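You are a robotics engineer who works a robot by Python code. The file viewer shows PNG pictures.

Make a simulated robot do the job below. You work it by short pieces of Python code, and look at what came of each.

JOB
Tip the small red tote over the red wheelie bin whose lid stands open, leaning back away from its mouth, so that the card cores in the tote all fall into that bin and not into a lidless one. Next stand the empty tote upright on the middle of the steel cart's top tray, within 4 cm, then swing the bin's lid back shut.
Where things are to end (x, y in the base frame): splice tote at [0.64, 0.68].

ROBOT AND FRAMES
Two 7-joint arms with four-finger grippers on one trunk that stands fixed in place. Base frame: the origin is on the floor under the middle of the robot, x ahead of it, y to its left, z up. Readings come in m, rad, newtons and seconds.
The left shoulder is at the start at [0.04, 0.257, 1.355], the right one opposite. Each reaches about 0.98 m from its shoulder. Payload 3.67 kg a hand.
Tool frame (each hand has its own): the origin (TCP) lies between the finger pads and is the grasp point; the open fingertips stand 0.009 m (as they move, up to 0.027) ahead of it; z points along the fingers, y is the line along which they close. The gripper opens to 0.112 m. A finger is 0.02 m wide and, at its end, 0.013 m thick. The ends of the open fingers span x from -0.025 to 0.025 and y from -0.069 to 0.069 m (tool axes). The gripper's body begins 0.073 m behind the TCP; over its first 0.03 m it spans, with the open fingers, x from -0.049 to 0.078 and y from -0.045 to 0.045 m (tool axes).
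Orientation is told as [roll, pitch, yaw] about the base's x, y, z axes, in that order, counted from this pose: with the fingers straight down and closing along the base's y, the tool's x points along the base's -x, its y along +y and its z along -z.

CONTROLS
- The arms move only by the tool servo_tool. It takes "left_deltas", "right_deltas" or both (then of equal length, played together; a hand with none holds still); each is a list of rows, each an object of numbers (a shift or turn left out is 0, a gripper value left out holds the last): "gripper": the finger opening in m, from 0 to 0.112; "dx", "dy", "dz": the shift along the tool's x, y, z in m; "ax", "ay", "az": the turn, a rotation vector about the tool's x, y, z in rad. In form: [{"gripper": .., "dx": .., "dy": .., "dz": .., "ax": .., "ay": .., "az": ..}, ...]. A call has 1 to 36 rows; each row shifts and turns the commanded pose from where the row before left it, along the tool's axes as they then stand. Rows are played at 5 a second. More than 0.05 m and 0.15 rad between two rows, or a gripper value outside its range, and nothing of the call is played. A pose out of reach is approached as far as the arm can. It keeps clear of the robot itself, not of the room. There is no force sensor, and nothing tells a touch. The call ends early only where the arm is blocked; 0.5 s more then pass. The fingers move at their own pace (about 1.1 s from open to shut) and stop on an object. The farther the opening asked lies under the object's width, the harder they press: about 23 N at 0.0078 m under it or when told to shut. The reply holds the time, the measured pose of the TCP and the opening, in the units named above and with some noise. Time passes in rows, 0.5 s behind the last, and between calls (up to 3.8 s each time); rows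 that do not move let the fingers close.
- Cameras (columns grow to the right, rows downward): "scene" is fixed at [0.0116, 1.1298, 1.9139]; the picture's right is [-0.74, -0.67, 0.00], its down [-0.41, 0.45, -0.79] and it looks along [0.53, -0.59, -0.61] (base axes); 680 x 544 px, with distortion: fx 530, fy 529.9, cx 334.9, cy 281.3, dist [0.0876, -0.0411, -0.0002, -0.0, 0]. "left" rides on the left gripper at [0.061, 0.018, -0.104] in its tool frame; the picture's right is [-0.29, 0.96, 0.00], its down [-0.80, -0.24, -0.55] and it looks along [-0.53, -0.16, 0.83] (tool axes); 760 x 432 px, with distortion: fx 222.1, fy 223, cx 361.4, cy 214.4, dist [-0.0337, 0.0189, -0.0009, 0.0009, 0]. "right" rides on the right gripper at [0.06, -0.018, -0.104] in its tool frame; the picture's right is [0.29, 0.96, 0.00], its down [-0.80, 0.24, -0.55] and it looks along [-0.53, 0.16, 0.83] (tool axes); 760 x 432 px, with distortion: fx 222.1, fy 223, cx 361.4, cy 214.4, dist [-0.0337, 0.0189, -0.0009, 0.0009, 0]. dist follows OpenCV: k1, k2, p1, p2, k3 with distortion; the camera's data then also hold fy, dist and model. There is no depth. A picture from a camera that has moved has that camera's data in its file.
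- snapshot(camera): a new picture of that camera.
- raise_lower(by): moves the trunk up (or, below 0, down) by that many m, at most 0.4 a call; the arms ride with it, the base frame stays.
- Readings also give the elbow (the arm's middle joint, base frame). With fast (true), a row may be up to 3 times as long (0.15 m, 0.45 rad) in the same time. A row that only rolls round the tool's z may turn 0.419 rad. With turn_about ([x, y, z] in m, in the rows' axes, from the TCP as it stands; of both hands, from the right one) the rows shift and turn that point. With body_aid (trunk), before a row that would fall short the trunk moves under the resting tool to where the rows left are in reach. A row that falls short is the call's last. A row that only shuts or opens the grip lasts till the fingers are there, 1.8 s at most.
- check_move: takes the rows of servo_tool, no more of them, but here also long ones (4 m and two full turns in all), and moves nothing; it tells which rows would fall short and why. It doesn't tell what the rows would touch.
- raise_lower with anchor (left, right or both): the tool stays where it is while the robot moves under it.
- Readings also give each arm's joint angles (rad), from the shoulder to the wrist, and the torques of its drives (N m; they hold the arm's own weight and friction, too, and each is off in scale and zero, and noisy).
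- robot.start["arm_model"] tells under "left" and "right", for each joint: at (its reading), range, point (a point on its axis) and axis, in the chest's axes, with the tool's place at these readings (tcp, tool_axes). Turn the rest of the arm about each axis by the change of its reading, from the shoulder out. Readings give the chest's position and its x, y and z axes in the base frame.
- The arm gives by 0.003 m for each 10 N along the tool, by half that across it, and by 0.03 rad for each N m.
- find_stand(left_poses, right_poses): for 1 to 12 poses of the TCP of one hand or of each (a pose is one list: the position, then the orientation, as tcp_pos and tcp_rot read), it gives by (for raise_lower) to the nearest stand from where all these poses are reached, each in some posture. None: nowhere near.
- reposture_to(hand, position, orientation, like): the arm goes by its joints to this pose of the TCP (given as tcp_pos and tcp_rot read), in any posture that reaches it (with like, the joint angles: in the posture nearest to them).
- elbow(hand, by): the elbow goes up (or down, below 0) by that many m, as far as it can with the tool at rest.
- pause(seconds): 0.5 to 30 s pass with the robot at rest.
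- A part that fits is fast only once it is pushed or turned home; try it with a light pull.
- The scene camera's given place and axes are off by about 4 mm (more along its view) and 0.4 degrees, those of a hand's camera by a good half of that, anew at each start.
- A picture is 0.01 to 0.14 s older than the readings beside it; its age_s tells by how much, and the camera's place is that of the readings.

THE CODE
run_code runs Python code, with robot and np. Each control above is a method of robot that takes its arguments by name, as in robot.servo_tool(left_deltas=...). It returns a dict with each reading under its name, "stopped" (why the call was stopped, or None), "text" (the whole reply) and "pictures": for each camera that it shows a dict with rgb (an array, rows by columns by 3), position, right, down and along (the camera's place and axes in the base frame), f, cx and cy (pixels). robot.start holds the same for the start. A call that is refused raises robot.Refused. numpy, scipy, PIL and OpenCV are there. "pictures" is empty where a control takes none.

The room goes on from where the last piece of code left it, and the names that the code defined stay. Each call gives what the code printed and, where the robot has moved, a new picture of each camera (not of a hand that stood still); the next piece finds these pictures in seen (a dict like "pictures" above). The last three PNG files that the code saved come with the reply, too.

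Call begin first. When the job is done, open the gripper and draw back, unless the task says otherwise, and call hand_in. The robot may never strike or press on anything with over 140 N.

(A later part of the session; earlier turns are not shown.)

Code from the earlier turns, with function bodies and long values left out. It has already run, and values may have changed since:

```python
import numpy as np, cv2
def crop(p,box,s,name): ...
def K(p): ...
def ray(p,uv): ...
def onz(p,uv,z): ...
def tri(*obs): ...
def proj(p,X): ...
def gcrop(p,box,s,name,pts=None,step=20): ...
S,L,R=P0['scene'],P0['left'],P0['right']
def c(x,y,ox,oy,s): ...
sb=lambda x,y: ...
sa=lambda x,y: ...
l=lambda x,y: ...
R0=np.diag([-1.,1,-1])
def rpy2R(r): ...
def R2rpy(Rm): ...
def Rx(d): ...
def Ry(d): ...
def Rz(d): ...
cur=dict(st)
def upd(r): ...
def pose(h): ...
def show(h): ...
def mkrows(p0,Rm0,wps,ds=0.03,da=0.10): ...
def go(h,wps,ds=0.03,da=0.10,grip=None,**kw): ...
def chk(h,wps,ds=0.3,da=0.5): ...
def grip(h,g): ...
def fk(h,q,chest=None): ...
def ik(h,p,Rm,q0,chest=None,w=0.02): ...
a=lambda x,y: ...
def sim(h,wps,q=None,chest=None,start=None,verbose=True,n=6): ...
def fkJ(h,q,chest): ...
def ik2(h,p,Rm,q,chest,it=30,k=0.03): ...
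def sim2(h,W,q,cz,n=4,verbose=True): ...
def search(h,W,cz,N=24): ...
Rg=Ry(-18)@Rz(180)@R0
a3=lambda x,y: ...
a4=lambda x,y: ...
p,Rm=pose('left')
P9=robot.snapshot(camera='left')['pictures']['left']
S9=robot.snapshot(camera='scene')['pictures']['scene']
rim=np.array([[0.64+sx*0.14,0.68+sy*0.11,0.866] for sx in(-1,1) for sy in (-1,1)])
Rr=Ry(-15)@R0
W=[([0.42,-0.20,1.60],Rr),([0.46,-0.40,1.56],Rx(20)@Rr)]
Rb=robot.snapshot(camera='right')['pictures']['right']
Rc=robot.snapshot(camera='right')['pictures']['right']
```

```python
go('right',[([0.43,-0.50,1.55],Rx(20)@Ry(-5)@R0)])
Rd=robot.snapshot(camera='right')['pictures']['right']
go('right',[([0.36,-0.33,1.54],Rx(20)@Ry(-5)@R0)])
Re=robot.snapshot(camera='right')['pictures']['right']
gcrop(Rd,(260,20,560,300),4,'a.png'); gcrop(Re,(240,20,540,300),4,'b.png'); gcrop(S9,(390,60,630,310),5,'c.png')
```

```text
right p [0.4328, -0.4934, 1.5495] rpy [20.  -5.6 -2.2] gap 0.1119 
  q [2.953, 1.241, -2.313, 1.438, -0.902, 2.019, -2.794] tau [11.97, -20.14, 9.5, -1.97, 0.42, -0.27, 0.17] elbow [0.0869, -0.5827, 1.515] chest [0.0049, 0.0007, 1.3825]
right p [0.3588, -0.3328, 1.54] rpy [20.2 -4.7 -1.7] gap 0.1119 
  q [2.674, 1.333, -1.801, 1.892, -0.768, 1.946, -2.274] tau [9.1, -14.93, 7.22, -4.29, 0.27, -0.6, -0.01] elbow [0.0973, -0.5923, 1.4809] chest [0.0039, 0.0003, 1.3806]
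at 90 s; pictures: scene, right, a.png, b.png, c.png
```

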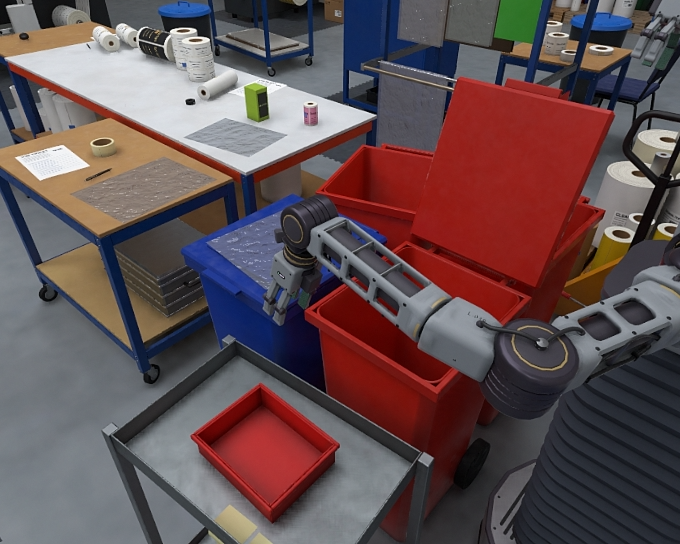

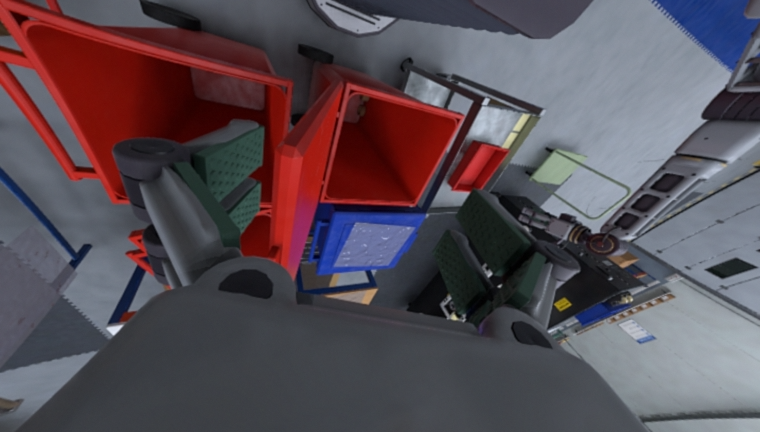

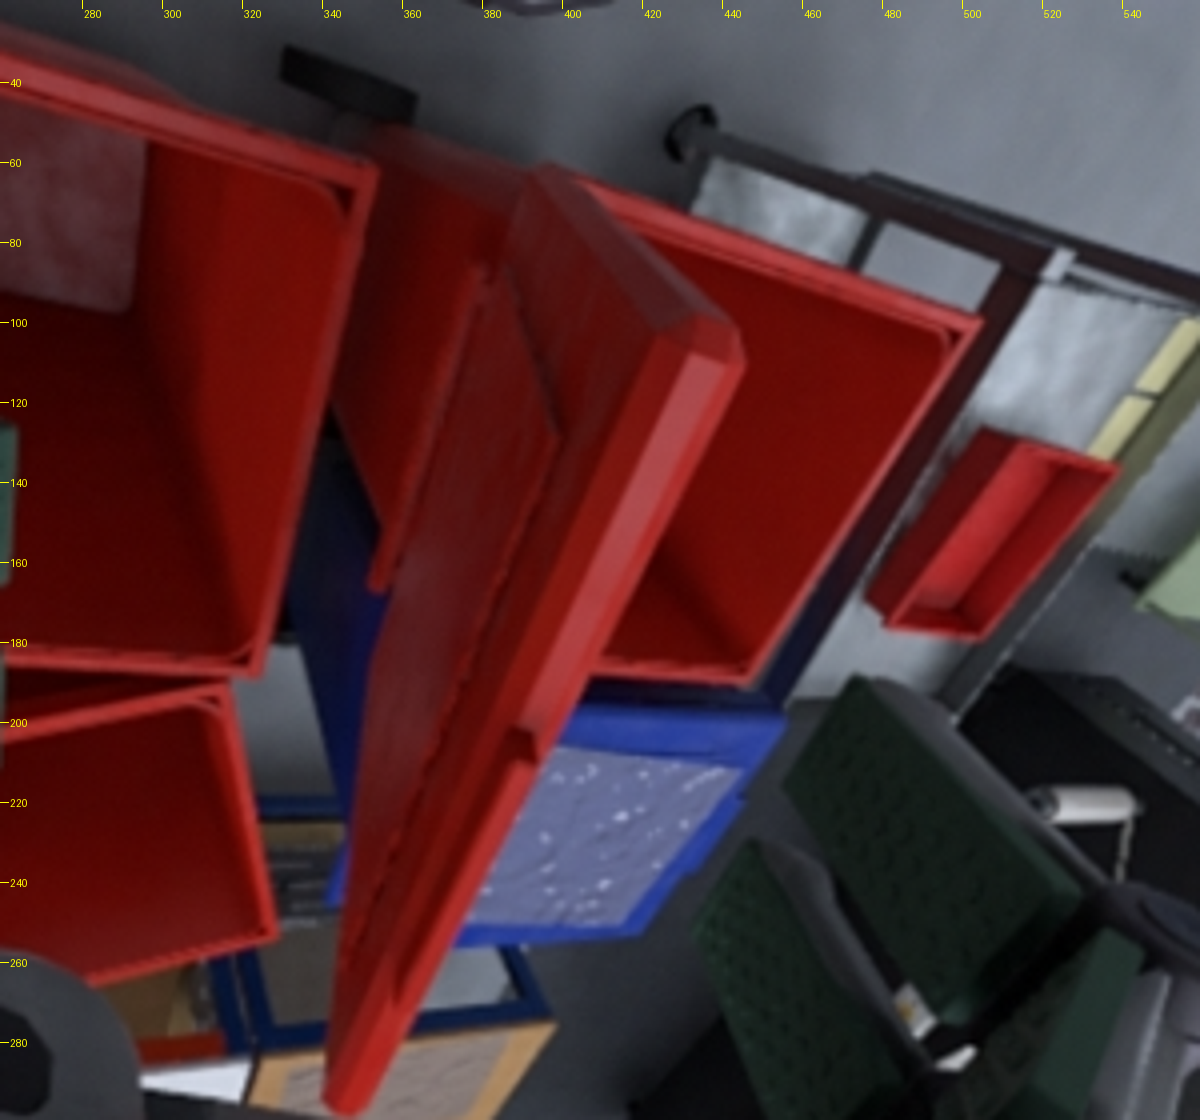

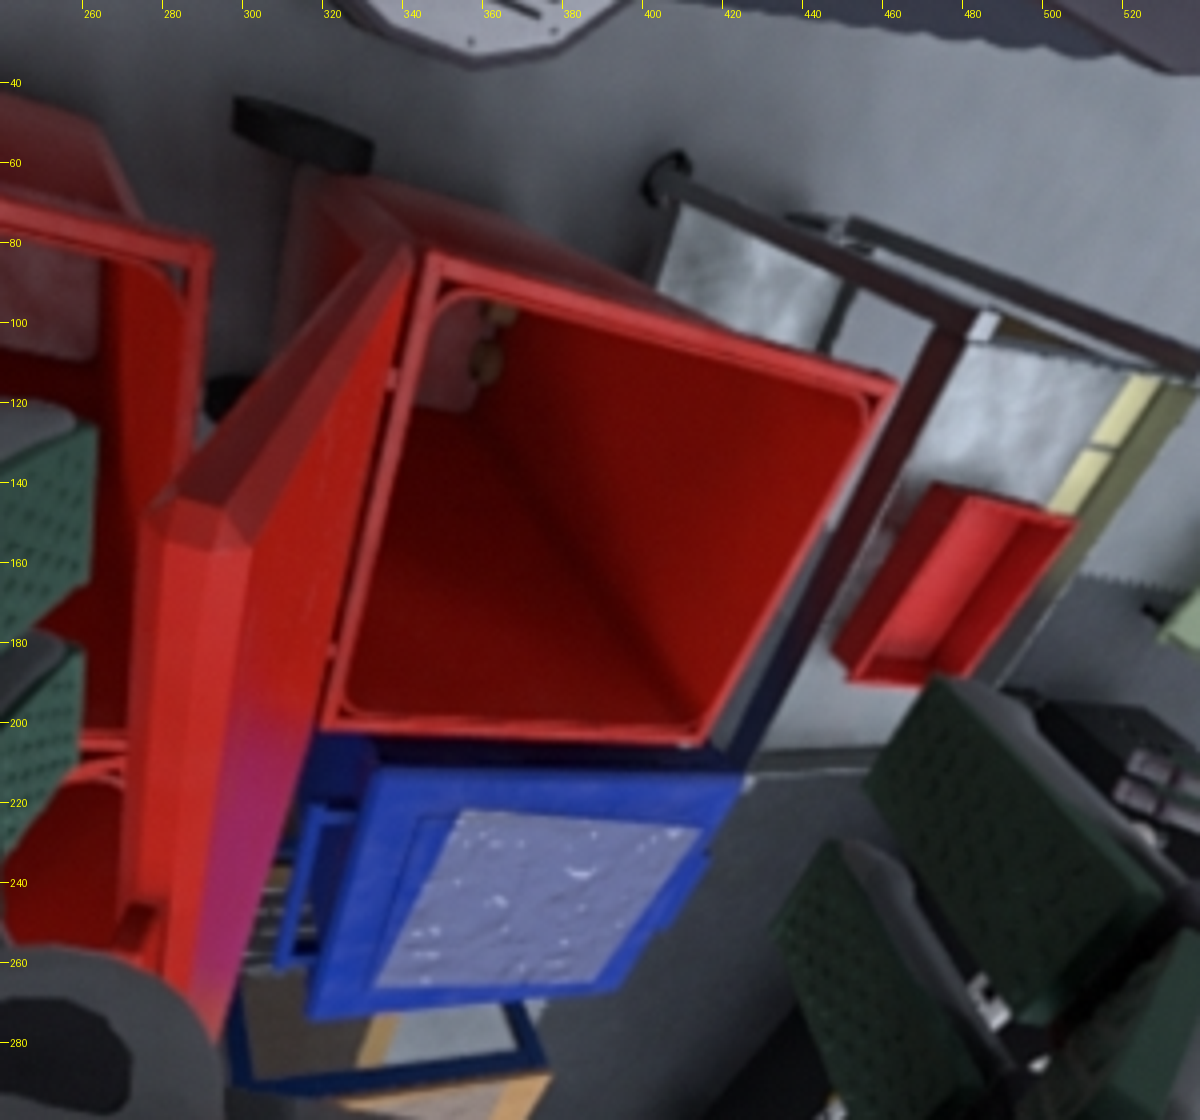

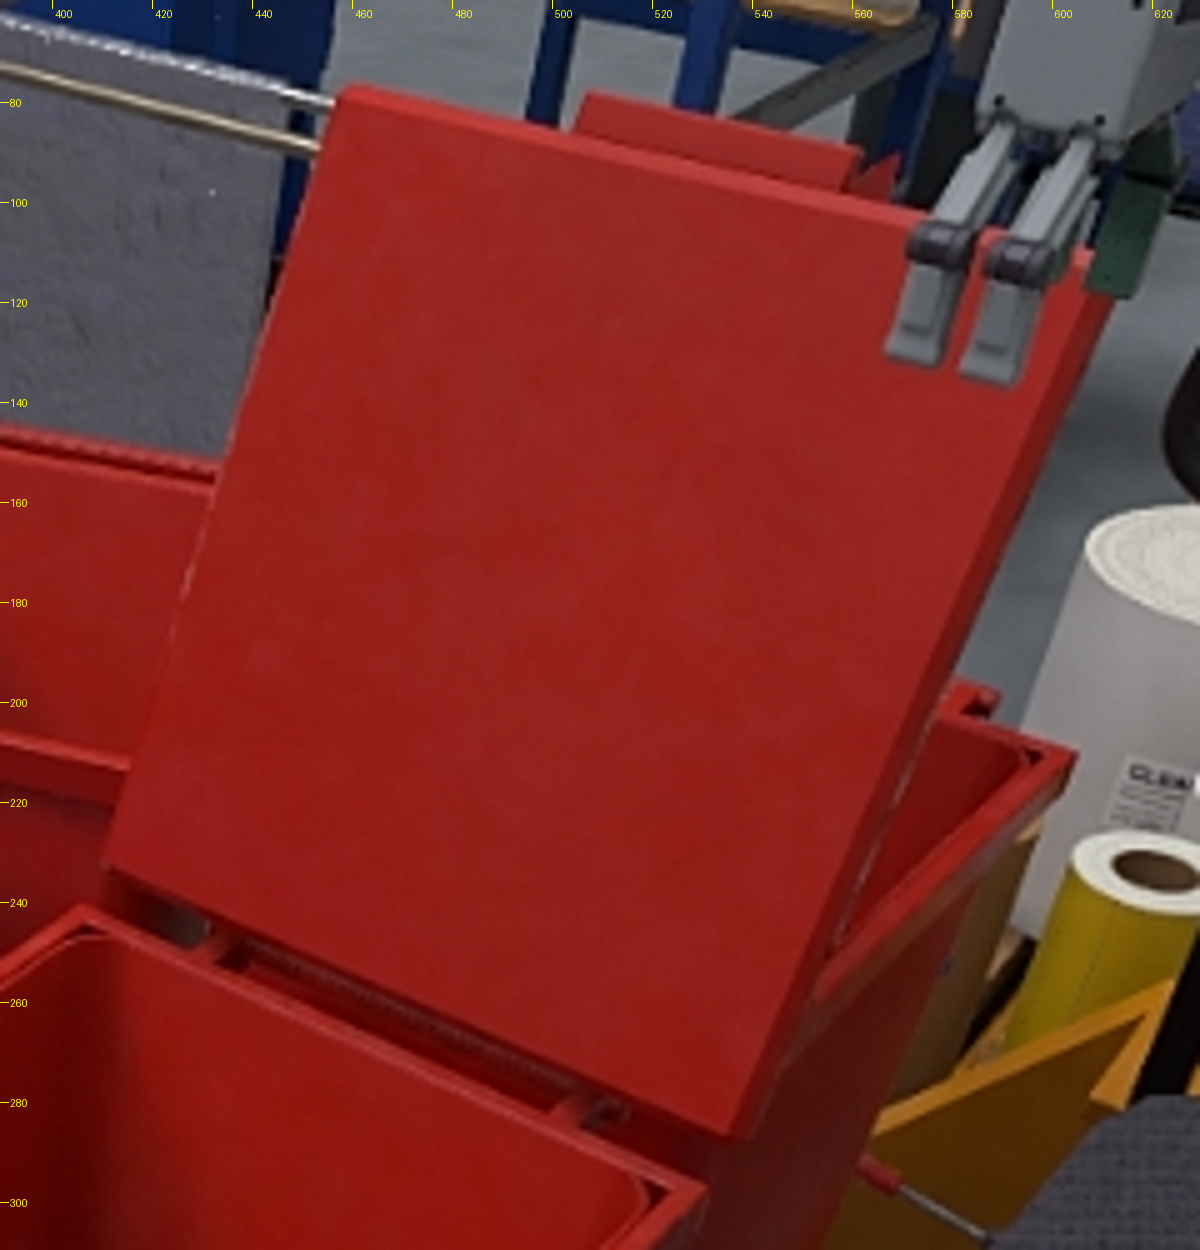

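```python
rb=lambda x,y:(Rb,c(x,y,100,0,3)); rc=lambda x,y:(Rc,c(x,y,160,0,3)); rd=lambda x,y:(Rd,c(x,y,260,20,4)); re=lambda x,y:(Re,c(x,y,240,20,4)); sc=lambda x,y:(S9,c(x,y,390,60,5)); r0=lambda x,y:(R,r_(x,y))
r_=lambda x,y:c(x,y,60,0,3)
print('under top near',tri(rb(447,70),rc(693,68),re(252,545),rd(745,365)))
print('front/under edge near',tri(rb(404,62),rc(662,66),re(212,550),rd(728,365)))
print('front/top edge near',tri(rb(372,40),rc(624,56),re(163,540),rd(689,352)))
print('top face near',tri(re(143,515),rd(659,336),rc(600,30)))
print('under bottom near',tri(rb(876,55),re(414,262),sc(735,1135),r0(762,297)))
print('under bottom far',tri(rb(750,480),sc(104,866)))
print('under top far',tri(rb(495,740),sc(338,102),rc(480,780)))
print('tab tip near under',tri(rc(535,495),rd(535,762),sc(848,152),r0(120,612)))
print('tab tip near top',tri(rc(514,491),rd(510,757),r0(103,610)))
print('tab root near under',tri(rc(542,468),rd(540,732),re(163,907),r0(185,597)))
print('tab tip far under',tri(sc(587,96),r0(213,836)))
print('bin bn',tri(rb(896,52),re(428,250),sc(707,1186)))
print('bin fn',tri(rb(1354,240),re(898,383),rd(983,320),rc(1081,122)))
print('bin ff',tri(rb(1083,562),re(700,744),rd(748,685),rc(858,462)))
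print('bin bf',tri(rb(765,468),re(322,728),sc(82,906)))
print('bar near',tri(rd(480,268),sc(612,1110)))
print('bar far',tri(rd(376,588),sc(232,955)))
```

```text
under top near (array([ 0.404, -0.341,  1.399]), [0.0004, 0.0007, 0.0011, 0.0015])
front/under edge near (array([ 0.404, -0.352,  1.405]), [0.0006, 0.0009, 0.0016, 0.0015])
front/top edge near (array([ 0.404, -0.363,  1.401]), [0.001, 0.001, 0.0012, 0.0012])
top face near (array([ 0.404, -0.368,  1.391]), [0.0014, 0.0019, 0.0005])
under bottom near (array([ 0.404, -0.174,  0.949]), [0.0013, 0.0024, 0.0019, 0.0029])
under bottom far (array([ 0.848, -0.172,  0.946]), [0.0031, 0.0031])
under top far (array([ 0.85 , -0.342,  1.399]), [0.0048, 0.0089, 0.0042])
tab tip near under (array([ 0.548, -0.364,  1.425]), [0.004, 0.0035, 0.0109, 0.0036])
tab tip near top (array([ 0.547, -0.373,  1.42 ]), [0.0009, 0.0008, 0.0017])
tab root near under (array([ 0.546, -0.355,  1.403]), [0.0024, 0.0025, 0.0007, 0.0008])
tab tip far under (array([ 0.705, -0.362,  1.43 ]), [0.0044, 0.0044])
bin bn (array([ 0.401, -0.157,  0.92 ]), [0.0026, 0.0038, 0.0059])
bin fn (array([0.401, 0.344, 0.897]), [0.0019, 0.0006, 0.0023, 0.0025])
bin ff (array([0.857, 0.343, 0.899]), [0.0045, 0.0018, 0.0019, 0.0013])
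bin bf (array([ 0.847, -0.155,  0.916]), [0.0057, 0.0037, 0.0093])
bar near (array([ 0.483, -0.205,  0.907]), [0.005, 0.005])
bar far (array([ 0.771, -0.209,  0.897]), [0.0054, 0.0054])
at 90 s; pictures: none, as the robot has not moved
```

```python
H=np.array([-0.170,0.925])
def lidp(al,x,r,n):
    a=np.radians(al); return np.array([x,H[0]+r*np.cos(a)-n*np.sin(a),H[1]+r*np.sin(a)+n*np.cos(a)])
def RR(al): return Rx(al-90)@Ry(-35)@R0
def RL(al,t=0): return Rx(al+t-90)@Ry(-5)@Rz(180)@R0
WR=[(lidp(110.4,0.39,0.57,0.009),RR(110.4))]+[(lidp(al,0.428,0.497,0.009),RR(al)) for al in (110.4,100,90,80,70,65)]
chk('right',WR); sim2('right',WR,np.array(cur['right_joint angles']),1.38)
WL=[([0.62,0.45,1.40],Rg),(lidp(65,0.626,0.62,0.011),RL(65))]+[(lidp(al,0.626,0.542,0.011),RL(al,t)) for al,t in ((65,0),(50,0),(35,5),(20,10),(10,15),(0,15))]
chk('left',WL); sim2('left',WL,np.array(cur['left_joint angles']),1.38);sim2('left',WL,np.array(cur['left_joint angles']),1.26);
```

```text
8 every row is in reach
[ 0.39  -0.377  1.456] q [ 2.11  1.77 -1.3   2.27 -1.19  1.55 -2.41] err 0.000 elb [ 0.01 -0.61  1.37] wr [ 0.26 -0.44  1.63]
[ 0.428 -0.352  1.388] q [ 1.97  1.78 -1.39  2.35 -1.32  1.35 -2.39] err 0.000 elb [ 0.   -0.61  1.37] wr [ 0.3  -0.41  1.56]
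[ 0.428 -0.265  1.413] q [ 1.98  1.45 -1.29  2.4  -1.45  1.52 -2.1 ] err 0.000 elb [ 0.11 -0.6   1.42] wr [ 0.3  -0.3   1.59]
[ 0.428 -0.179  1.422] q [ 2.09  1.08 -1.38  2.36 -1.52  1.68 -1.86] err 0.000 elb [ 0.21 -0.55  1.48] wr [ 0.3  -0.18  1.6 ]
[ 0.428 -0.093  1.416] q [ 2.27  0.71 -1.58  2.24 -1.5   1.71 -1.71] err 0.000 elb [ 0.26 -0.46  1.57] wr [ 0.3  -0.06  1.59]
[ 0.428 -0.008  1.395] q [ 2.39  0.34 -1.73  2.07 -1.43  1.69 -1.64] err 0.000 elb [ 0.28 -0.34  1.63] wr [0.3  0.05 1.57]
[0.428 0.032 1.379] q [ 2.44  0.16 -1.79  1.96 -1.38  1.67 -1.65] err 0.000 elb [ 0.28 -0.28  1.65] wr [0.3  0.11 1.54]
9 left hand would fall short: row 9 (row 9: the arm is stretched; short by 0.01 m and 0.017 rad; the last pose is in reach with the trunk moved by -0.15 m; with body_aid the robot looks for a place from which the rows are in reach)
[0.62 0.45 1.4 ] q [ 2.    1.15 -1.58  1.52 -1.53  1.67  0.38] err 0.000 elb [0.2  0.57 1.45] wr [0.55 0.45 1.61]
[0.626 0.082 1.492] q [ 2.03  0.54 -1.51  1.25 -1.03  1.6   0.86] err 0.000 elb [0.33 0.41 1.53] wr [0.61 0.18 1.69]
[0.626 0.049 1.421] q [ 1.97  0.55 -1.57  1.37 -1.06  1.45  0.9 ] err 0.000 elb [0.34 0.41 1.51] wr [0.61 0.14 1.62]
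[0.626 0.17  1.347] q [ 1.76  0.93 -1.51  1.56 -0.96  1.28  0.66] err 0.000 elb [0.28 0.52 1.43] wr [0.61 0.31 1.52]
[0.626 0.268 1.245] q [ 1.51  1.12 -1.48  1.52 -0.8   1.21  0.3 ] err 0.000 elb [0.23 0.56 1.37] wr [0.61 0.44 1.39]
[0.626 0.336 1.121] q [ 1.23  1.11 -1.46  1.28 -0.57  1.23 -0.12] err 0.000 elb [0.22 0.56 1.32] wr [0.61 0.53 1.23]
[0.626 0.362 1.03 ] q [ 1.06  0.99 -1.43  1.   -0.45  1.32 -0.36] err 0.000 elb [0.24 0.53 1.28] wr [0.61 0.56 1.12]
[0.626 0.372 0.936] q [ 0.95  0.51 -1.39  0.12 -0.34  1.74 -0.65] err 0.005 elb [0.3  0.42 1.2 ] wr [0.6  0.58 1.  ]
[0.62 0.45 1.4 ] q [ 2.3   0.97 -1.78  1.26 -1.39  1.78  0.29] err 0.000 elb [0.22 0.53 1.41] wr [0.55 0.45 1.61]
[0.626 0.082 1.492] q [ 2.25  0.33 -1.65  0.83 -0.84  1.77  0.73] err 0.000 elb [0.31 0.34 1.48] wr [0.61 0.18 1.69]
[0.626 0.049 1.421] q [ 2.2   0.4  -1.68  1.08 -0.85  1.59  0.81] err 0.000 elb [0.32 0.37 1.46] wr [0.61 0.14 1.62]
[0.626 0.17  1.347] q [ 2.03  0.83 -1.62  1.38 -0.8   1.42  0.67] err 0.000 elb [0.28 0.49 1.38] wr [0.61 0.31 1.52]
[0.626 0.268 1.245] q [ 1.8   1.08 -1.59  1.46 -0.71  1.34  0.41] err 0.000 elb [0.23 0.55 1.31] wr [0.61 0.44 1.39]
[0.626 0.336 1.121] q [ 1.51  1.17 -1.57  1.36 -0.54  1.29  0.05] err 0.000 elb [0.21 0.57 1.25] wr [0.61 0.53 1.23]
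[0.626 0.362 1.03 ] q [ 1.31  1.13 -1.55  1.21 -0.42  1.31 -0.18] err 0.000 elb [0.22 0.56 1.22] wr [0.61 0.56 1.12]
[0.626 0.372 0.936] q [ 1.09  0.96 -1.5   0.9  -0.24  1.44 -0.43] err 0.000 elb [0.25 0.53 1.16] wr [0.61 0.59 0.99]
at 90 s; pictures: scene
```

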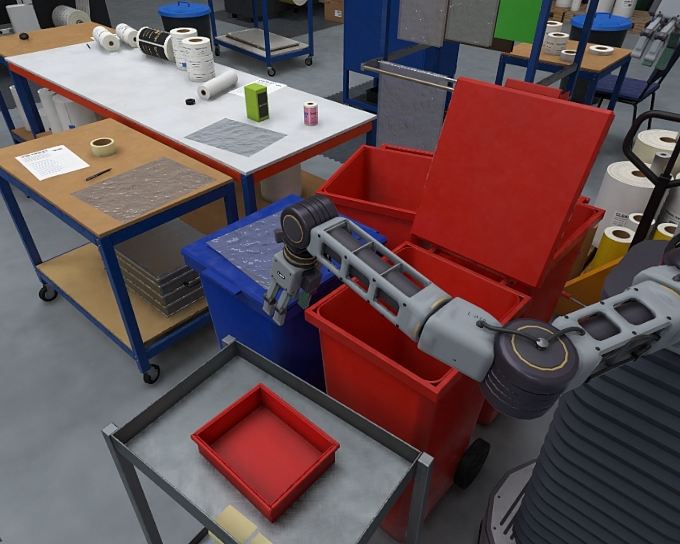

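```python
gcrop(S9,(560,100,680,320),5,'a.png'); gcrop(L,(0,80,240,280),5,'b.png')
print(tri((S9,(664,188)),(L,(16,190))))
```

```text
(array([ 0.328, -0.988,  0.971]), [0.0063, 0.0063])
at 90 s; pictures: a.png, b.png
```

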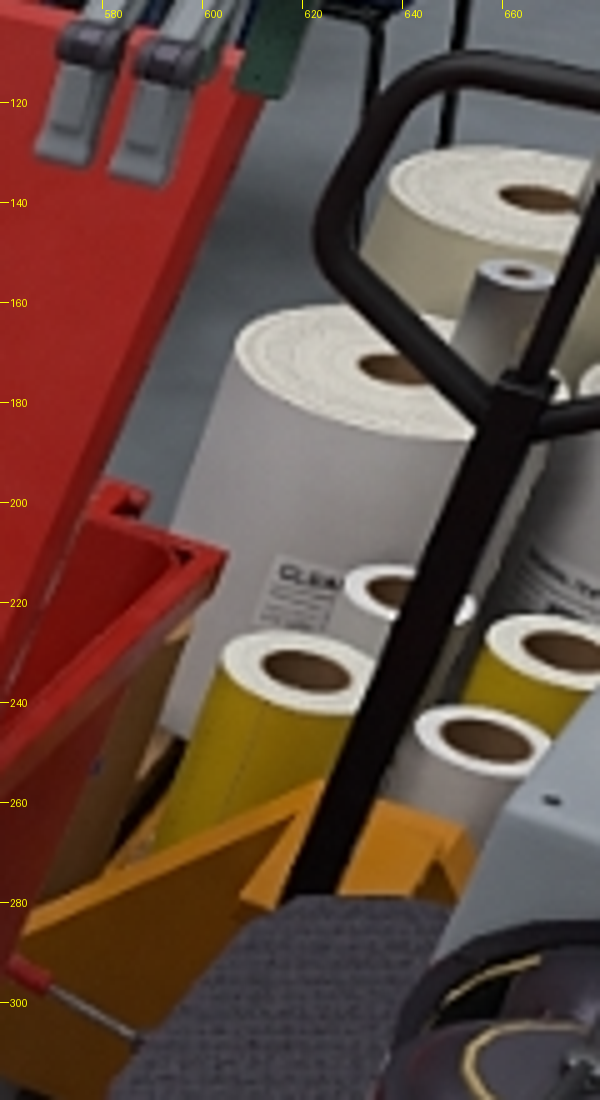

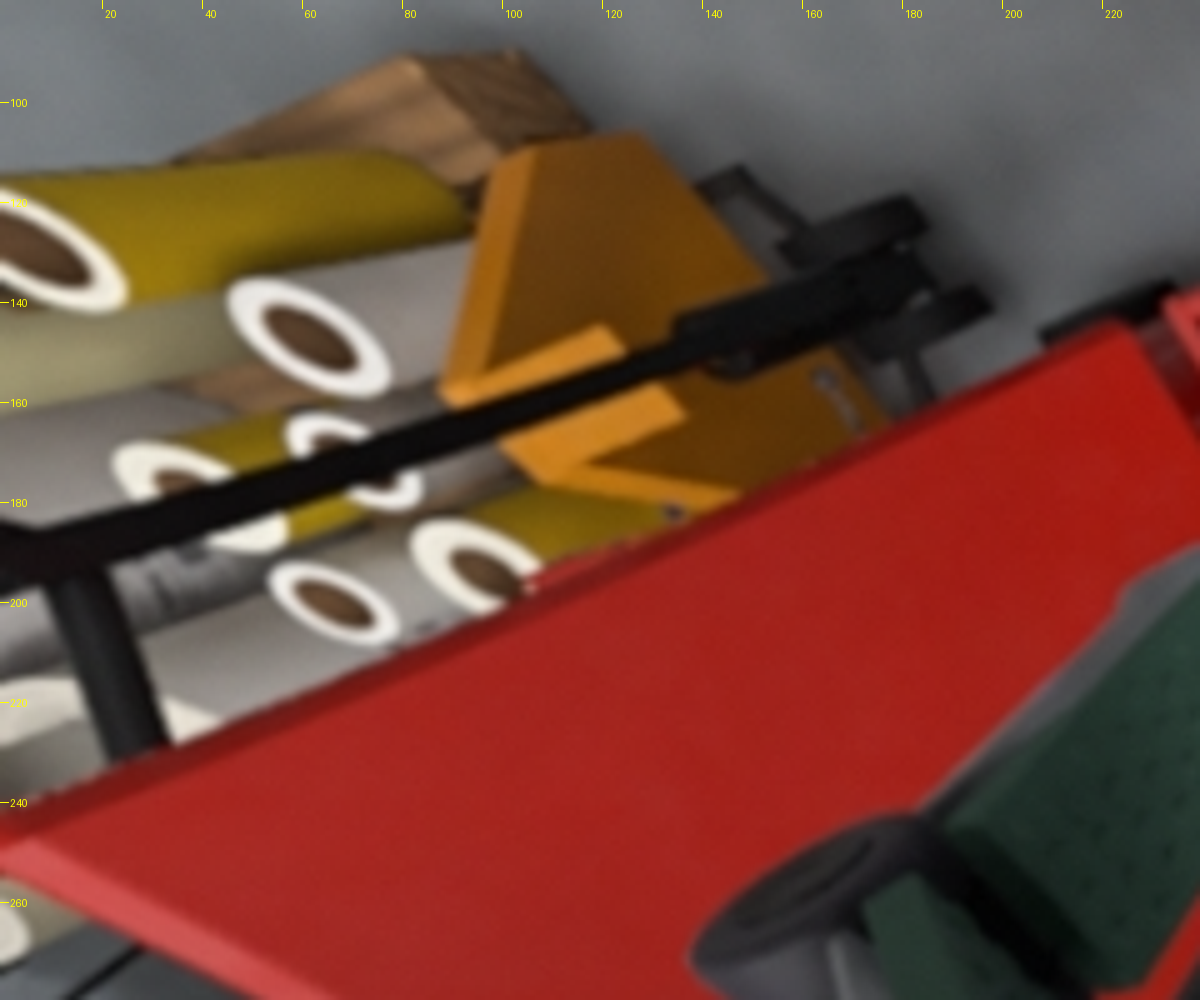

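```python
go('right',[(lidp(110.4,0.39,0.61,0.009),RR(110.4)),(lidp(110.4,0.395,0.565,0.009),RR(110.4))],ds=0.02,grip=0.07)
r=upd(robot.raise_lower(by=-0.08,anchor='right')); show('right'); show('left')
Rf=robot.snapshot(camera='right')['pictures']['right']
def lidpts(al):
    return [lidp(al,x,r,n) for x in(0.404,0.846) for r,n in((0.504,-0.005),(0.513,0.003),(0.513,0.015),(0.506,0.023),(0.024,-0.005))]+[lidp(al,x,r,n) for x in (0.547,0.705) for r,n in((0.536,0.006),(0.536,0.017))]
gcrop(Rf,(200,0,560,320),3,'a.png',lidpts(110.4))
```

```text
right p [0.3944, -0.3739, 1.4508] rpy [ 24.1 -32.5 -13.5] gap 0.0698 
  q [2.583, 1.77, -1.747, 2.286, -1.255, 1.607, -2.375] tau [6.01, -16.02, 7.41, -3.6, -0.07, -1.0, 0.07] elbow [0.0251, -0.6085, 1.3466] chest [0.0032, 0.0013, 1.3842]
right p [0.3945, -0.3742, 1.4513] rpy [ 24.2 -32.5 -13.5] gap 0.0698 
  q [2.621, 1.588, -1.66, 2.11, -1.162, 1.691, -2.34] tau [6.84, -15.57, 6.78, -3.35, -0.26, -1.23, 0.06] elbow [0.0564, -0.608, 1.3241] chest [0.0039, -0.0001, 1.3038]
left p [0.6197, 0.5975, 1.1622] rpy [ -0.3  18.3 179.7] gap 0.0549 
  q [1.504, 1.339, -1.323, 1.414, -1.639, 1.428, 0.063] tau [18.05, 1.97, 13.52, 1.34, 0.21, -0.64, -0.01] elbow [0.152, 0.5895, 1.3038] chest [0.0039, -0.0001, 1.3038]
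at 94 s; pictures: scene, right, left, a.png
```

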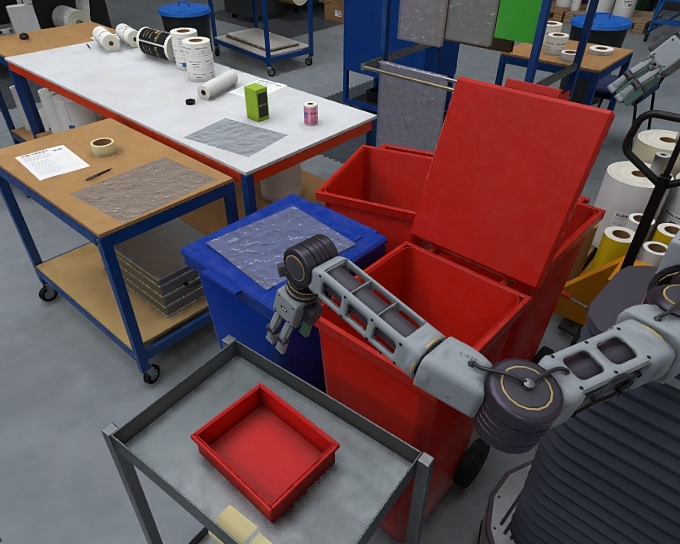

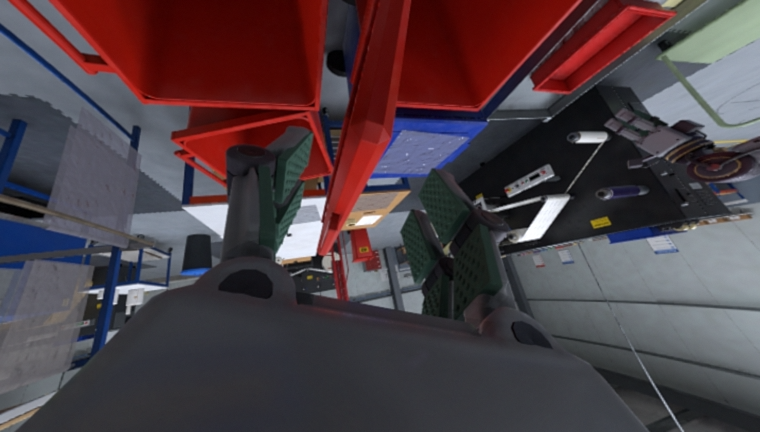

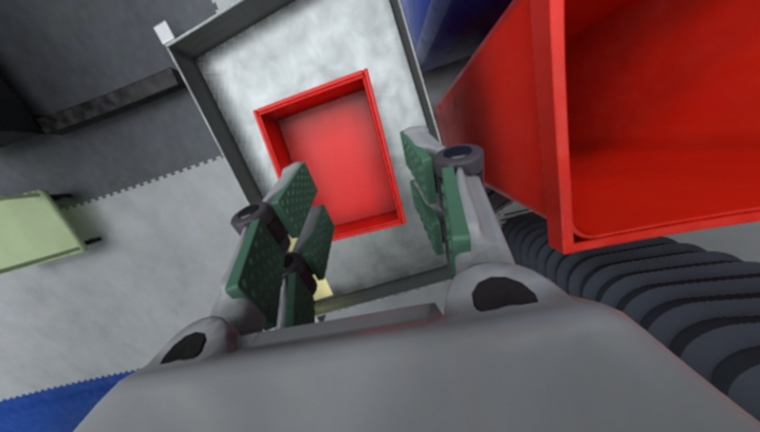

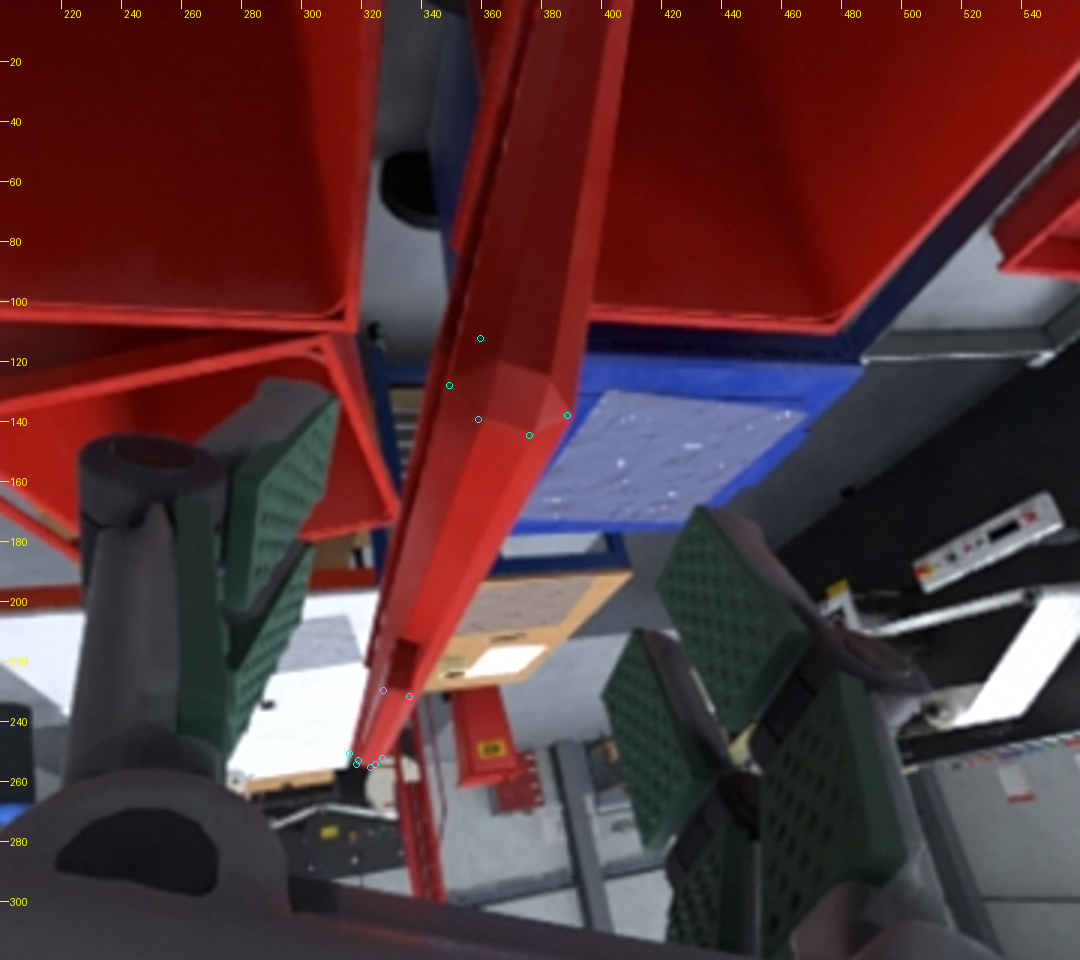

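```python
go('right',[(lidp(110.4,0.425,0.495,0.009),RR(110.4))],ds=0.012)
upd(robot.servo_tool(right_deltas=[{'gripper':0.055},{'gripper':0.045},{'gripper':0.036},{}])); show('right')
```

```text
right p [0.4256, -0.3516, 1.3851] rpy [ 24.2 -32.5 -13.5] gap 0.0698 
  q [2.501, 1.642, -1.712, 2.231, -1.26, 1.534, -2.33] tau [8.31, -14.16, 8.45, -3.62, -0.19, -0.99, 0.01] elbow [0.0481, -0.6092, 1.3056] chest [0.0043, -0.0, 1.3038]
right p [0.425, -0.3516, 1.3847] rpy [ 24.5 -32.5 -13.8] gap 0.0362 
  q [2.499, 1.649, -1.712, 2.234, -1.26, 1.531, -2.33] tau [7.73, -14.06, 7.92, -3.58, -0.27, -1.1, 0.06] elbow [0.0435, -0.6071, 1.3059] chest [0.0042, -0.0, 1.3038]
at 97 s; pictures: scene, right
```

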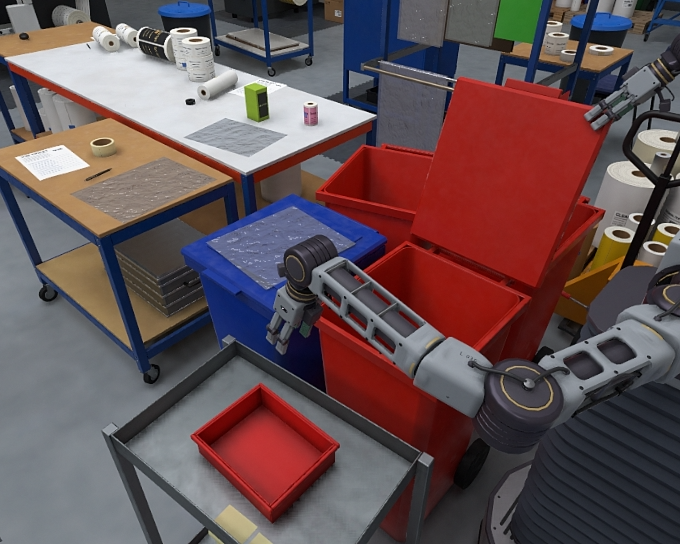

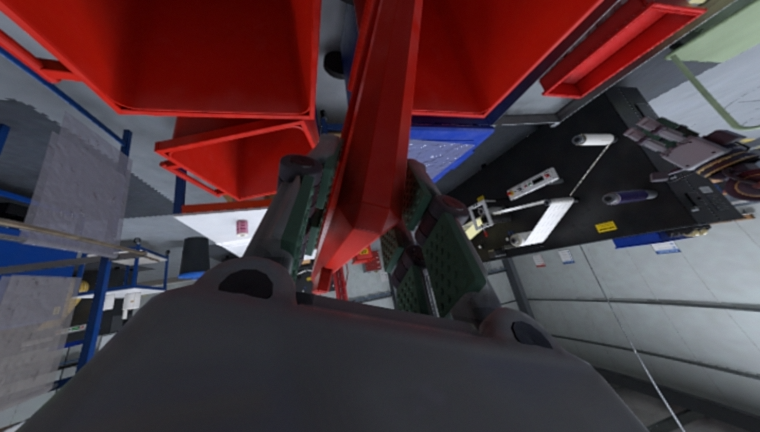

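```python
Rg0=seen['right']
go('right',[(lidp(al,0.425,0.495,0.009),RR(al)) for al in np.linspace(110.4,88,15)[1:]],ds=0.02)
Rg1=robot.snapshot(camera='right')['pictures']['right']
gcrop(Rg0,(260,100,480,320),4,'a.png',lidpts(110.4));gcrop(Rg1,(260,100,480,320),4,'b.png',lidpts(88))
```

```text
right p [0.4263, -0.162, 1.4202] rpy [ -2.7 -35.1   1.1] gap 0.0362 
  q [2.534, 0.944, -1.669, 2.189, -1.312, 1.634, -1.918] tau [11.96, -6.23, 7.12, -7.38, -0.92, -0.41, 0.08] elbow [0.1758, -0.5223, 1.494] chest [0.0053, 0.0019, 1.3026]
at 101 s; pictures: scene, right, a.png, b.png
```

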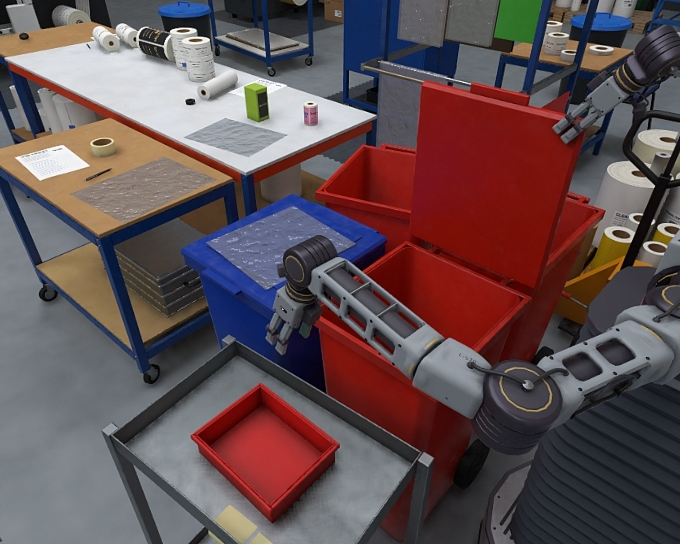

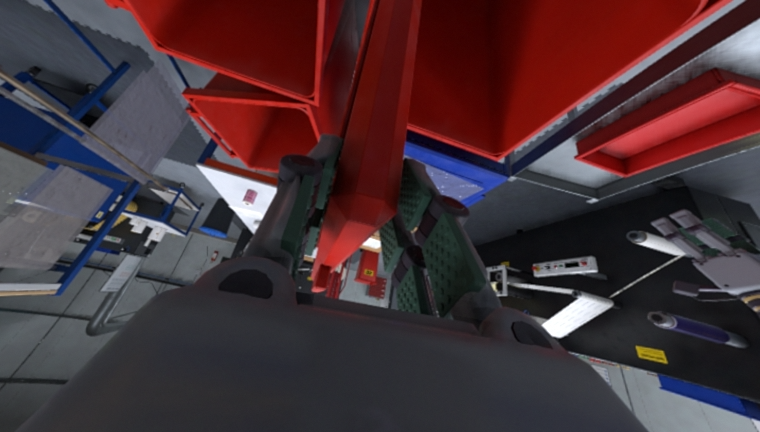

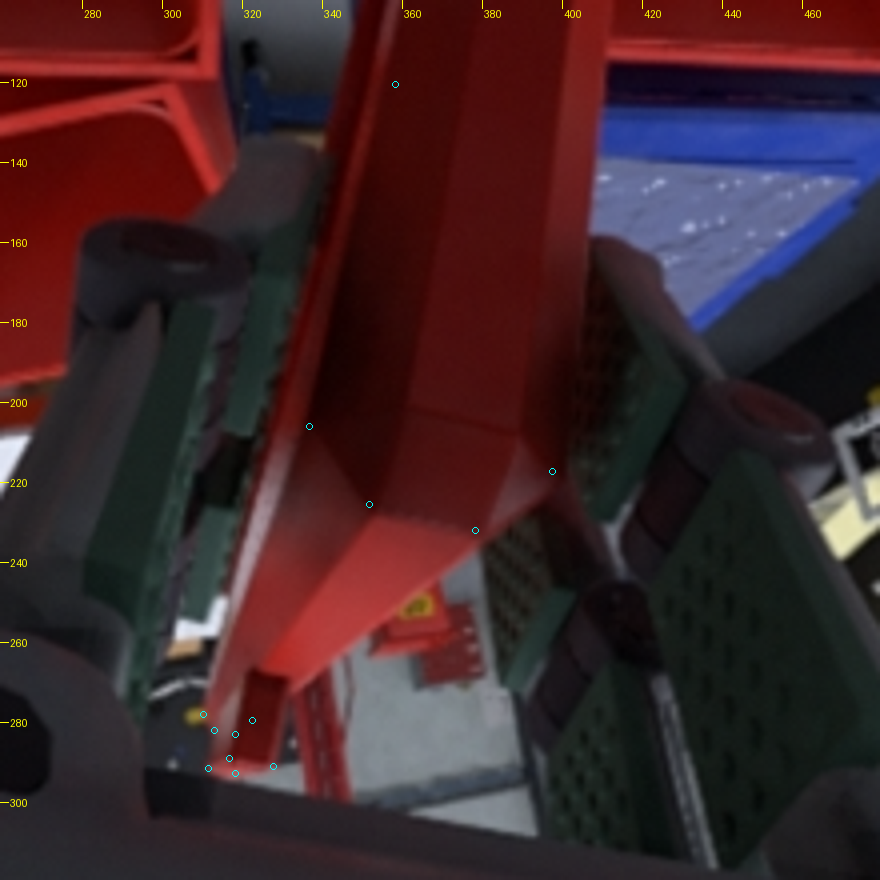

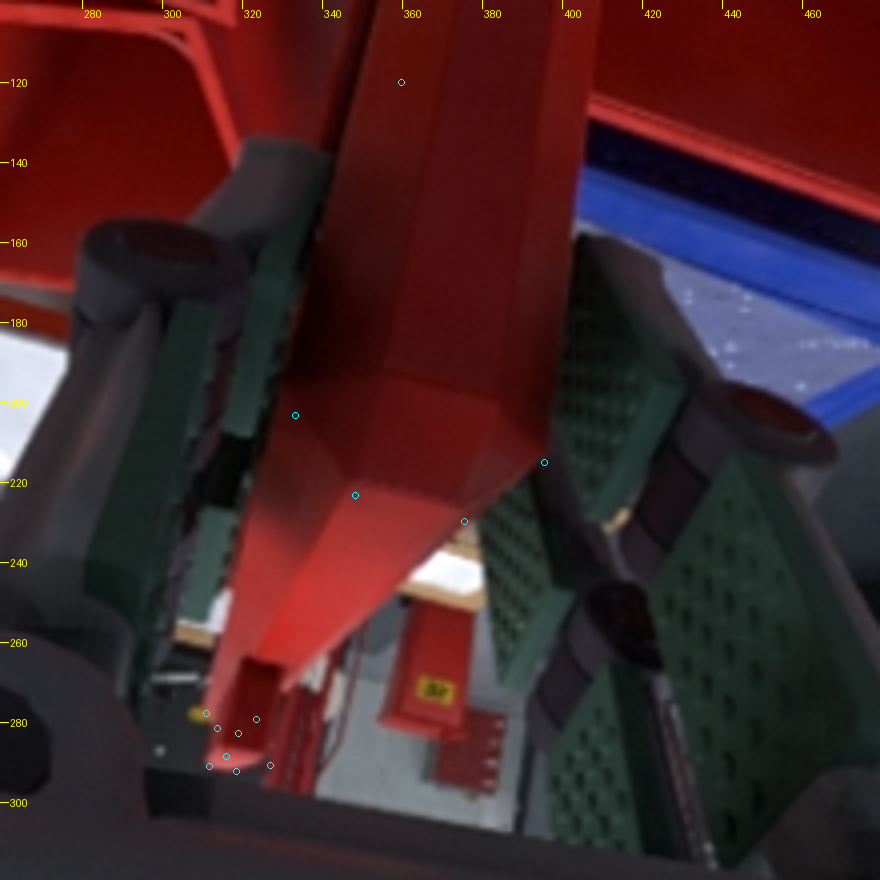

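```python
go('right',[(lidp(al,0.425,0.493-0.003*(88-al)/23,0.009),RR(al)) for al in np.linspace(88,65,15)[1:]],ds=0.02)
Rg2=robot.snapshot(camera='right')['pictures']['right']
gcrop(Rg2,(260,100,480,320),4,'b.png',lidpts(65))
```

```text
right p [0.4238, 0.0331, 1.3736] rpy [-29.5 -31.1  16.6] gap 0.0362 
  q [2.517, 0.192, -1.723, 1.871, -1.302, 1.747, -1.768] tau [14.18, 6.31, 6.61, -7.69, -0.95, 0.87, 0.09] elbow [0.2501, -0.291, 1.5853] chest [0.0045, 0.0048, 1.3014]
at 104 s; pictures: scene, right, b.png
```

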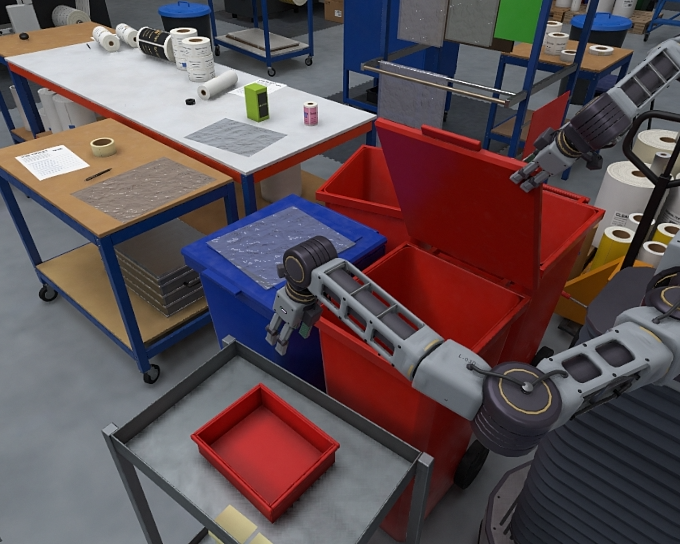

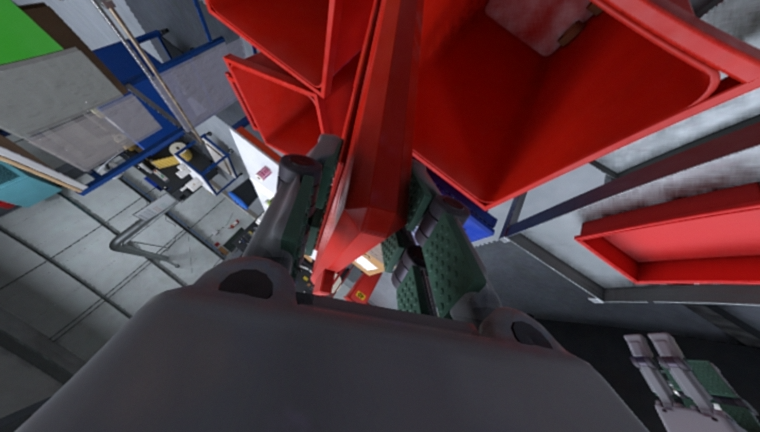

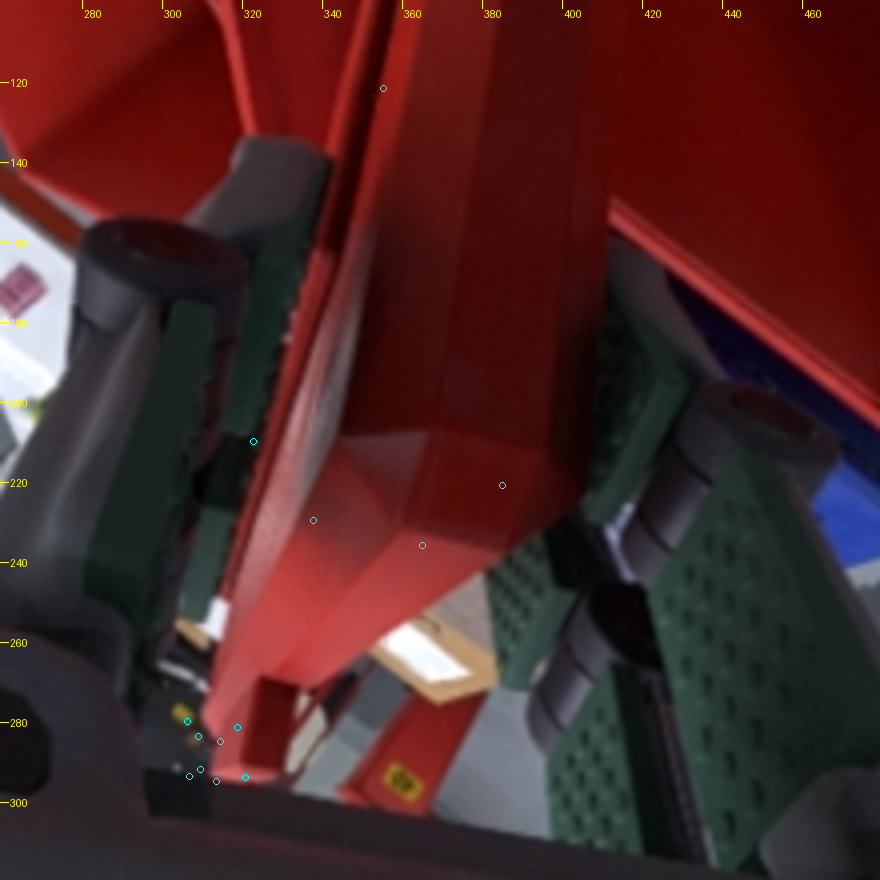

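```python
W=[([0.64,0.48,1.40],RL(70)),(lidp(64,0.635,0.66,0.011),RL(64))]
chk('left',W); go('left',W,grip=0.05)
La=robot.snapshot(camera='left')['pictures']['left']
go('left',[(lidp(64,0.635,0.59,0.011),RL(64))],ds=0.015)
Lb=robot.snapshot(camera='left')['pictures']['left']
gcrop(La,(220,0,520,320),4,'a.png',lidpts(64));gcrop(Lb,(220,0,520,320),4,'b.png',lidpts(64))
```

```text
3 every row is in reach
left p [0.6303, 0.1064, 1.5181] rpy [  25.9    4.6 -177.7] gap 0.0499 
  q [2.086, 0.387, -1.302, 0.906, -1.126, 1.854, 0.792] tau [25.52, 0.23, 9.02, -0.3, 0.64, -0.64, -0.01] elbow [0.3304, 0.3575, 1.4749] chest [0.0056, 0.0021, 1.3016]
left p [0.6374, 0.0787, 1.4624] rpy [  25.9    4.6 -177.7] gap 0.0499 
  q [1.998, 0.429, -1.314, 1.065, -1.143, 1.744, 0.852] tau [25.8, 0.57, 10.99, -0.76, 0.66, -0.8, -0.02] elbow [0.341, 0.3731, 1.4502] chest [0.0058, 0.002, 1.3016]
at 111 s; pictures: scene, left, a.png, b.png
```

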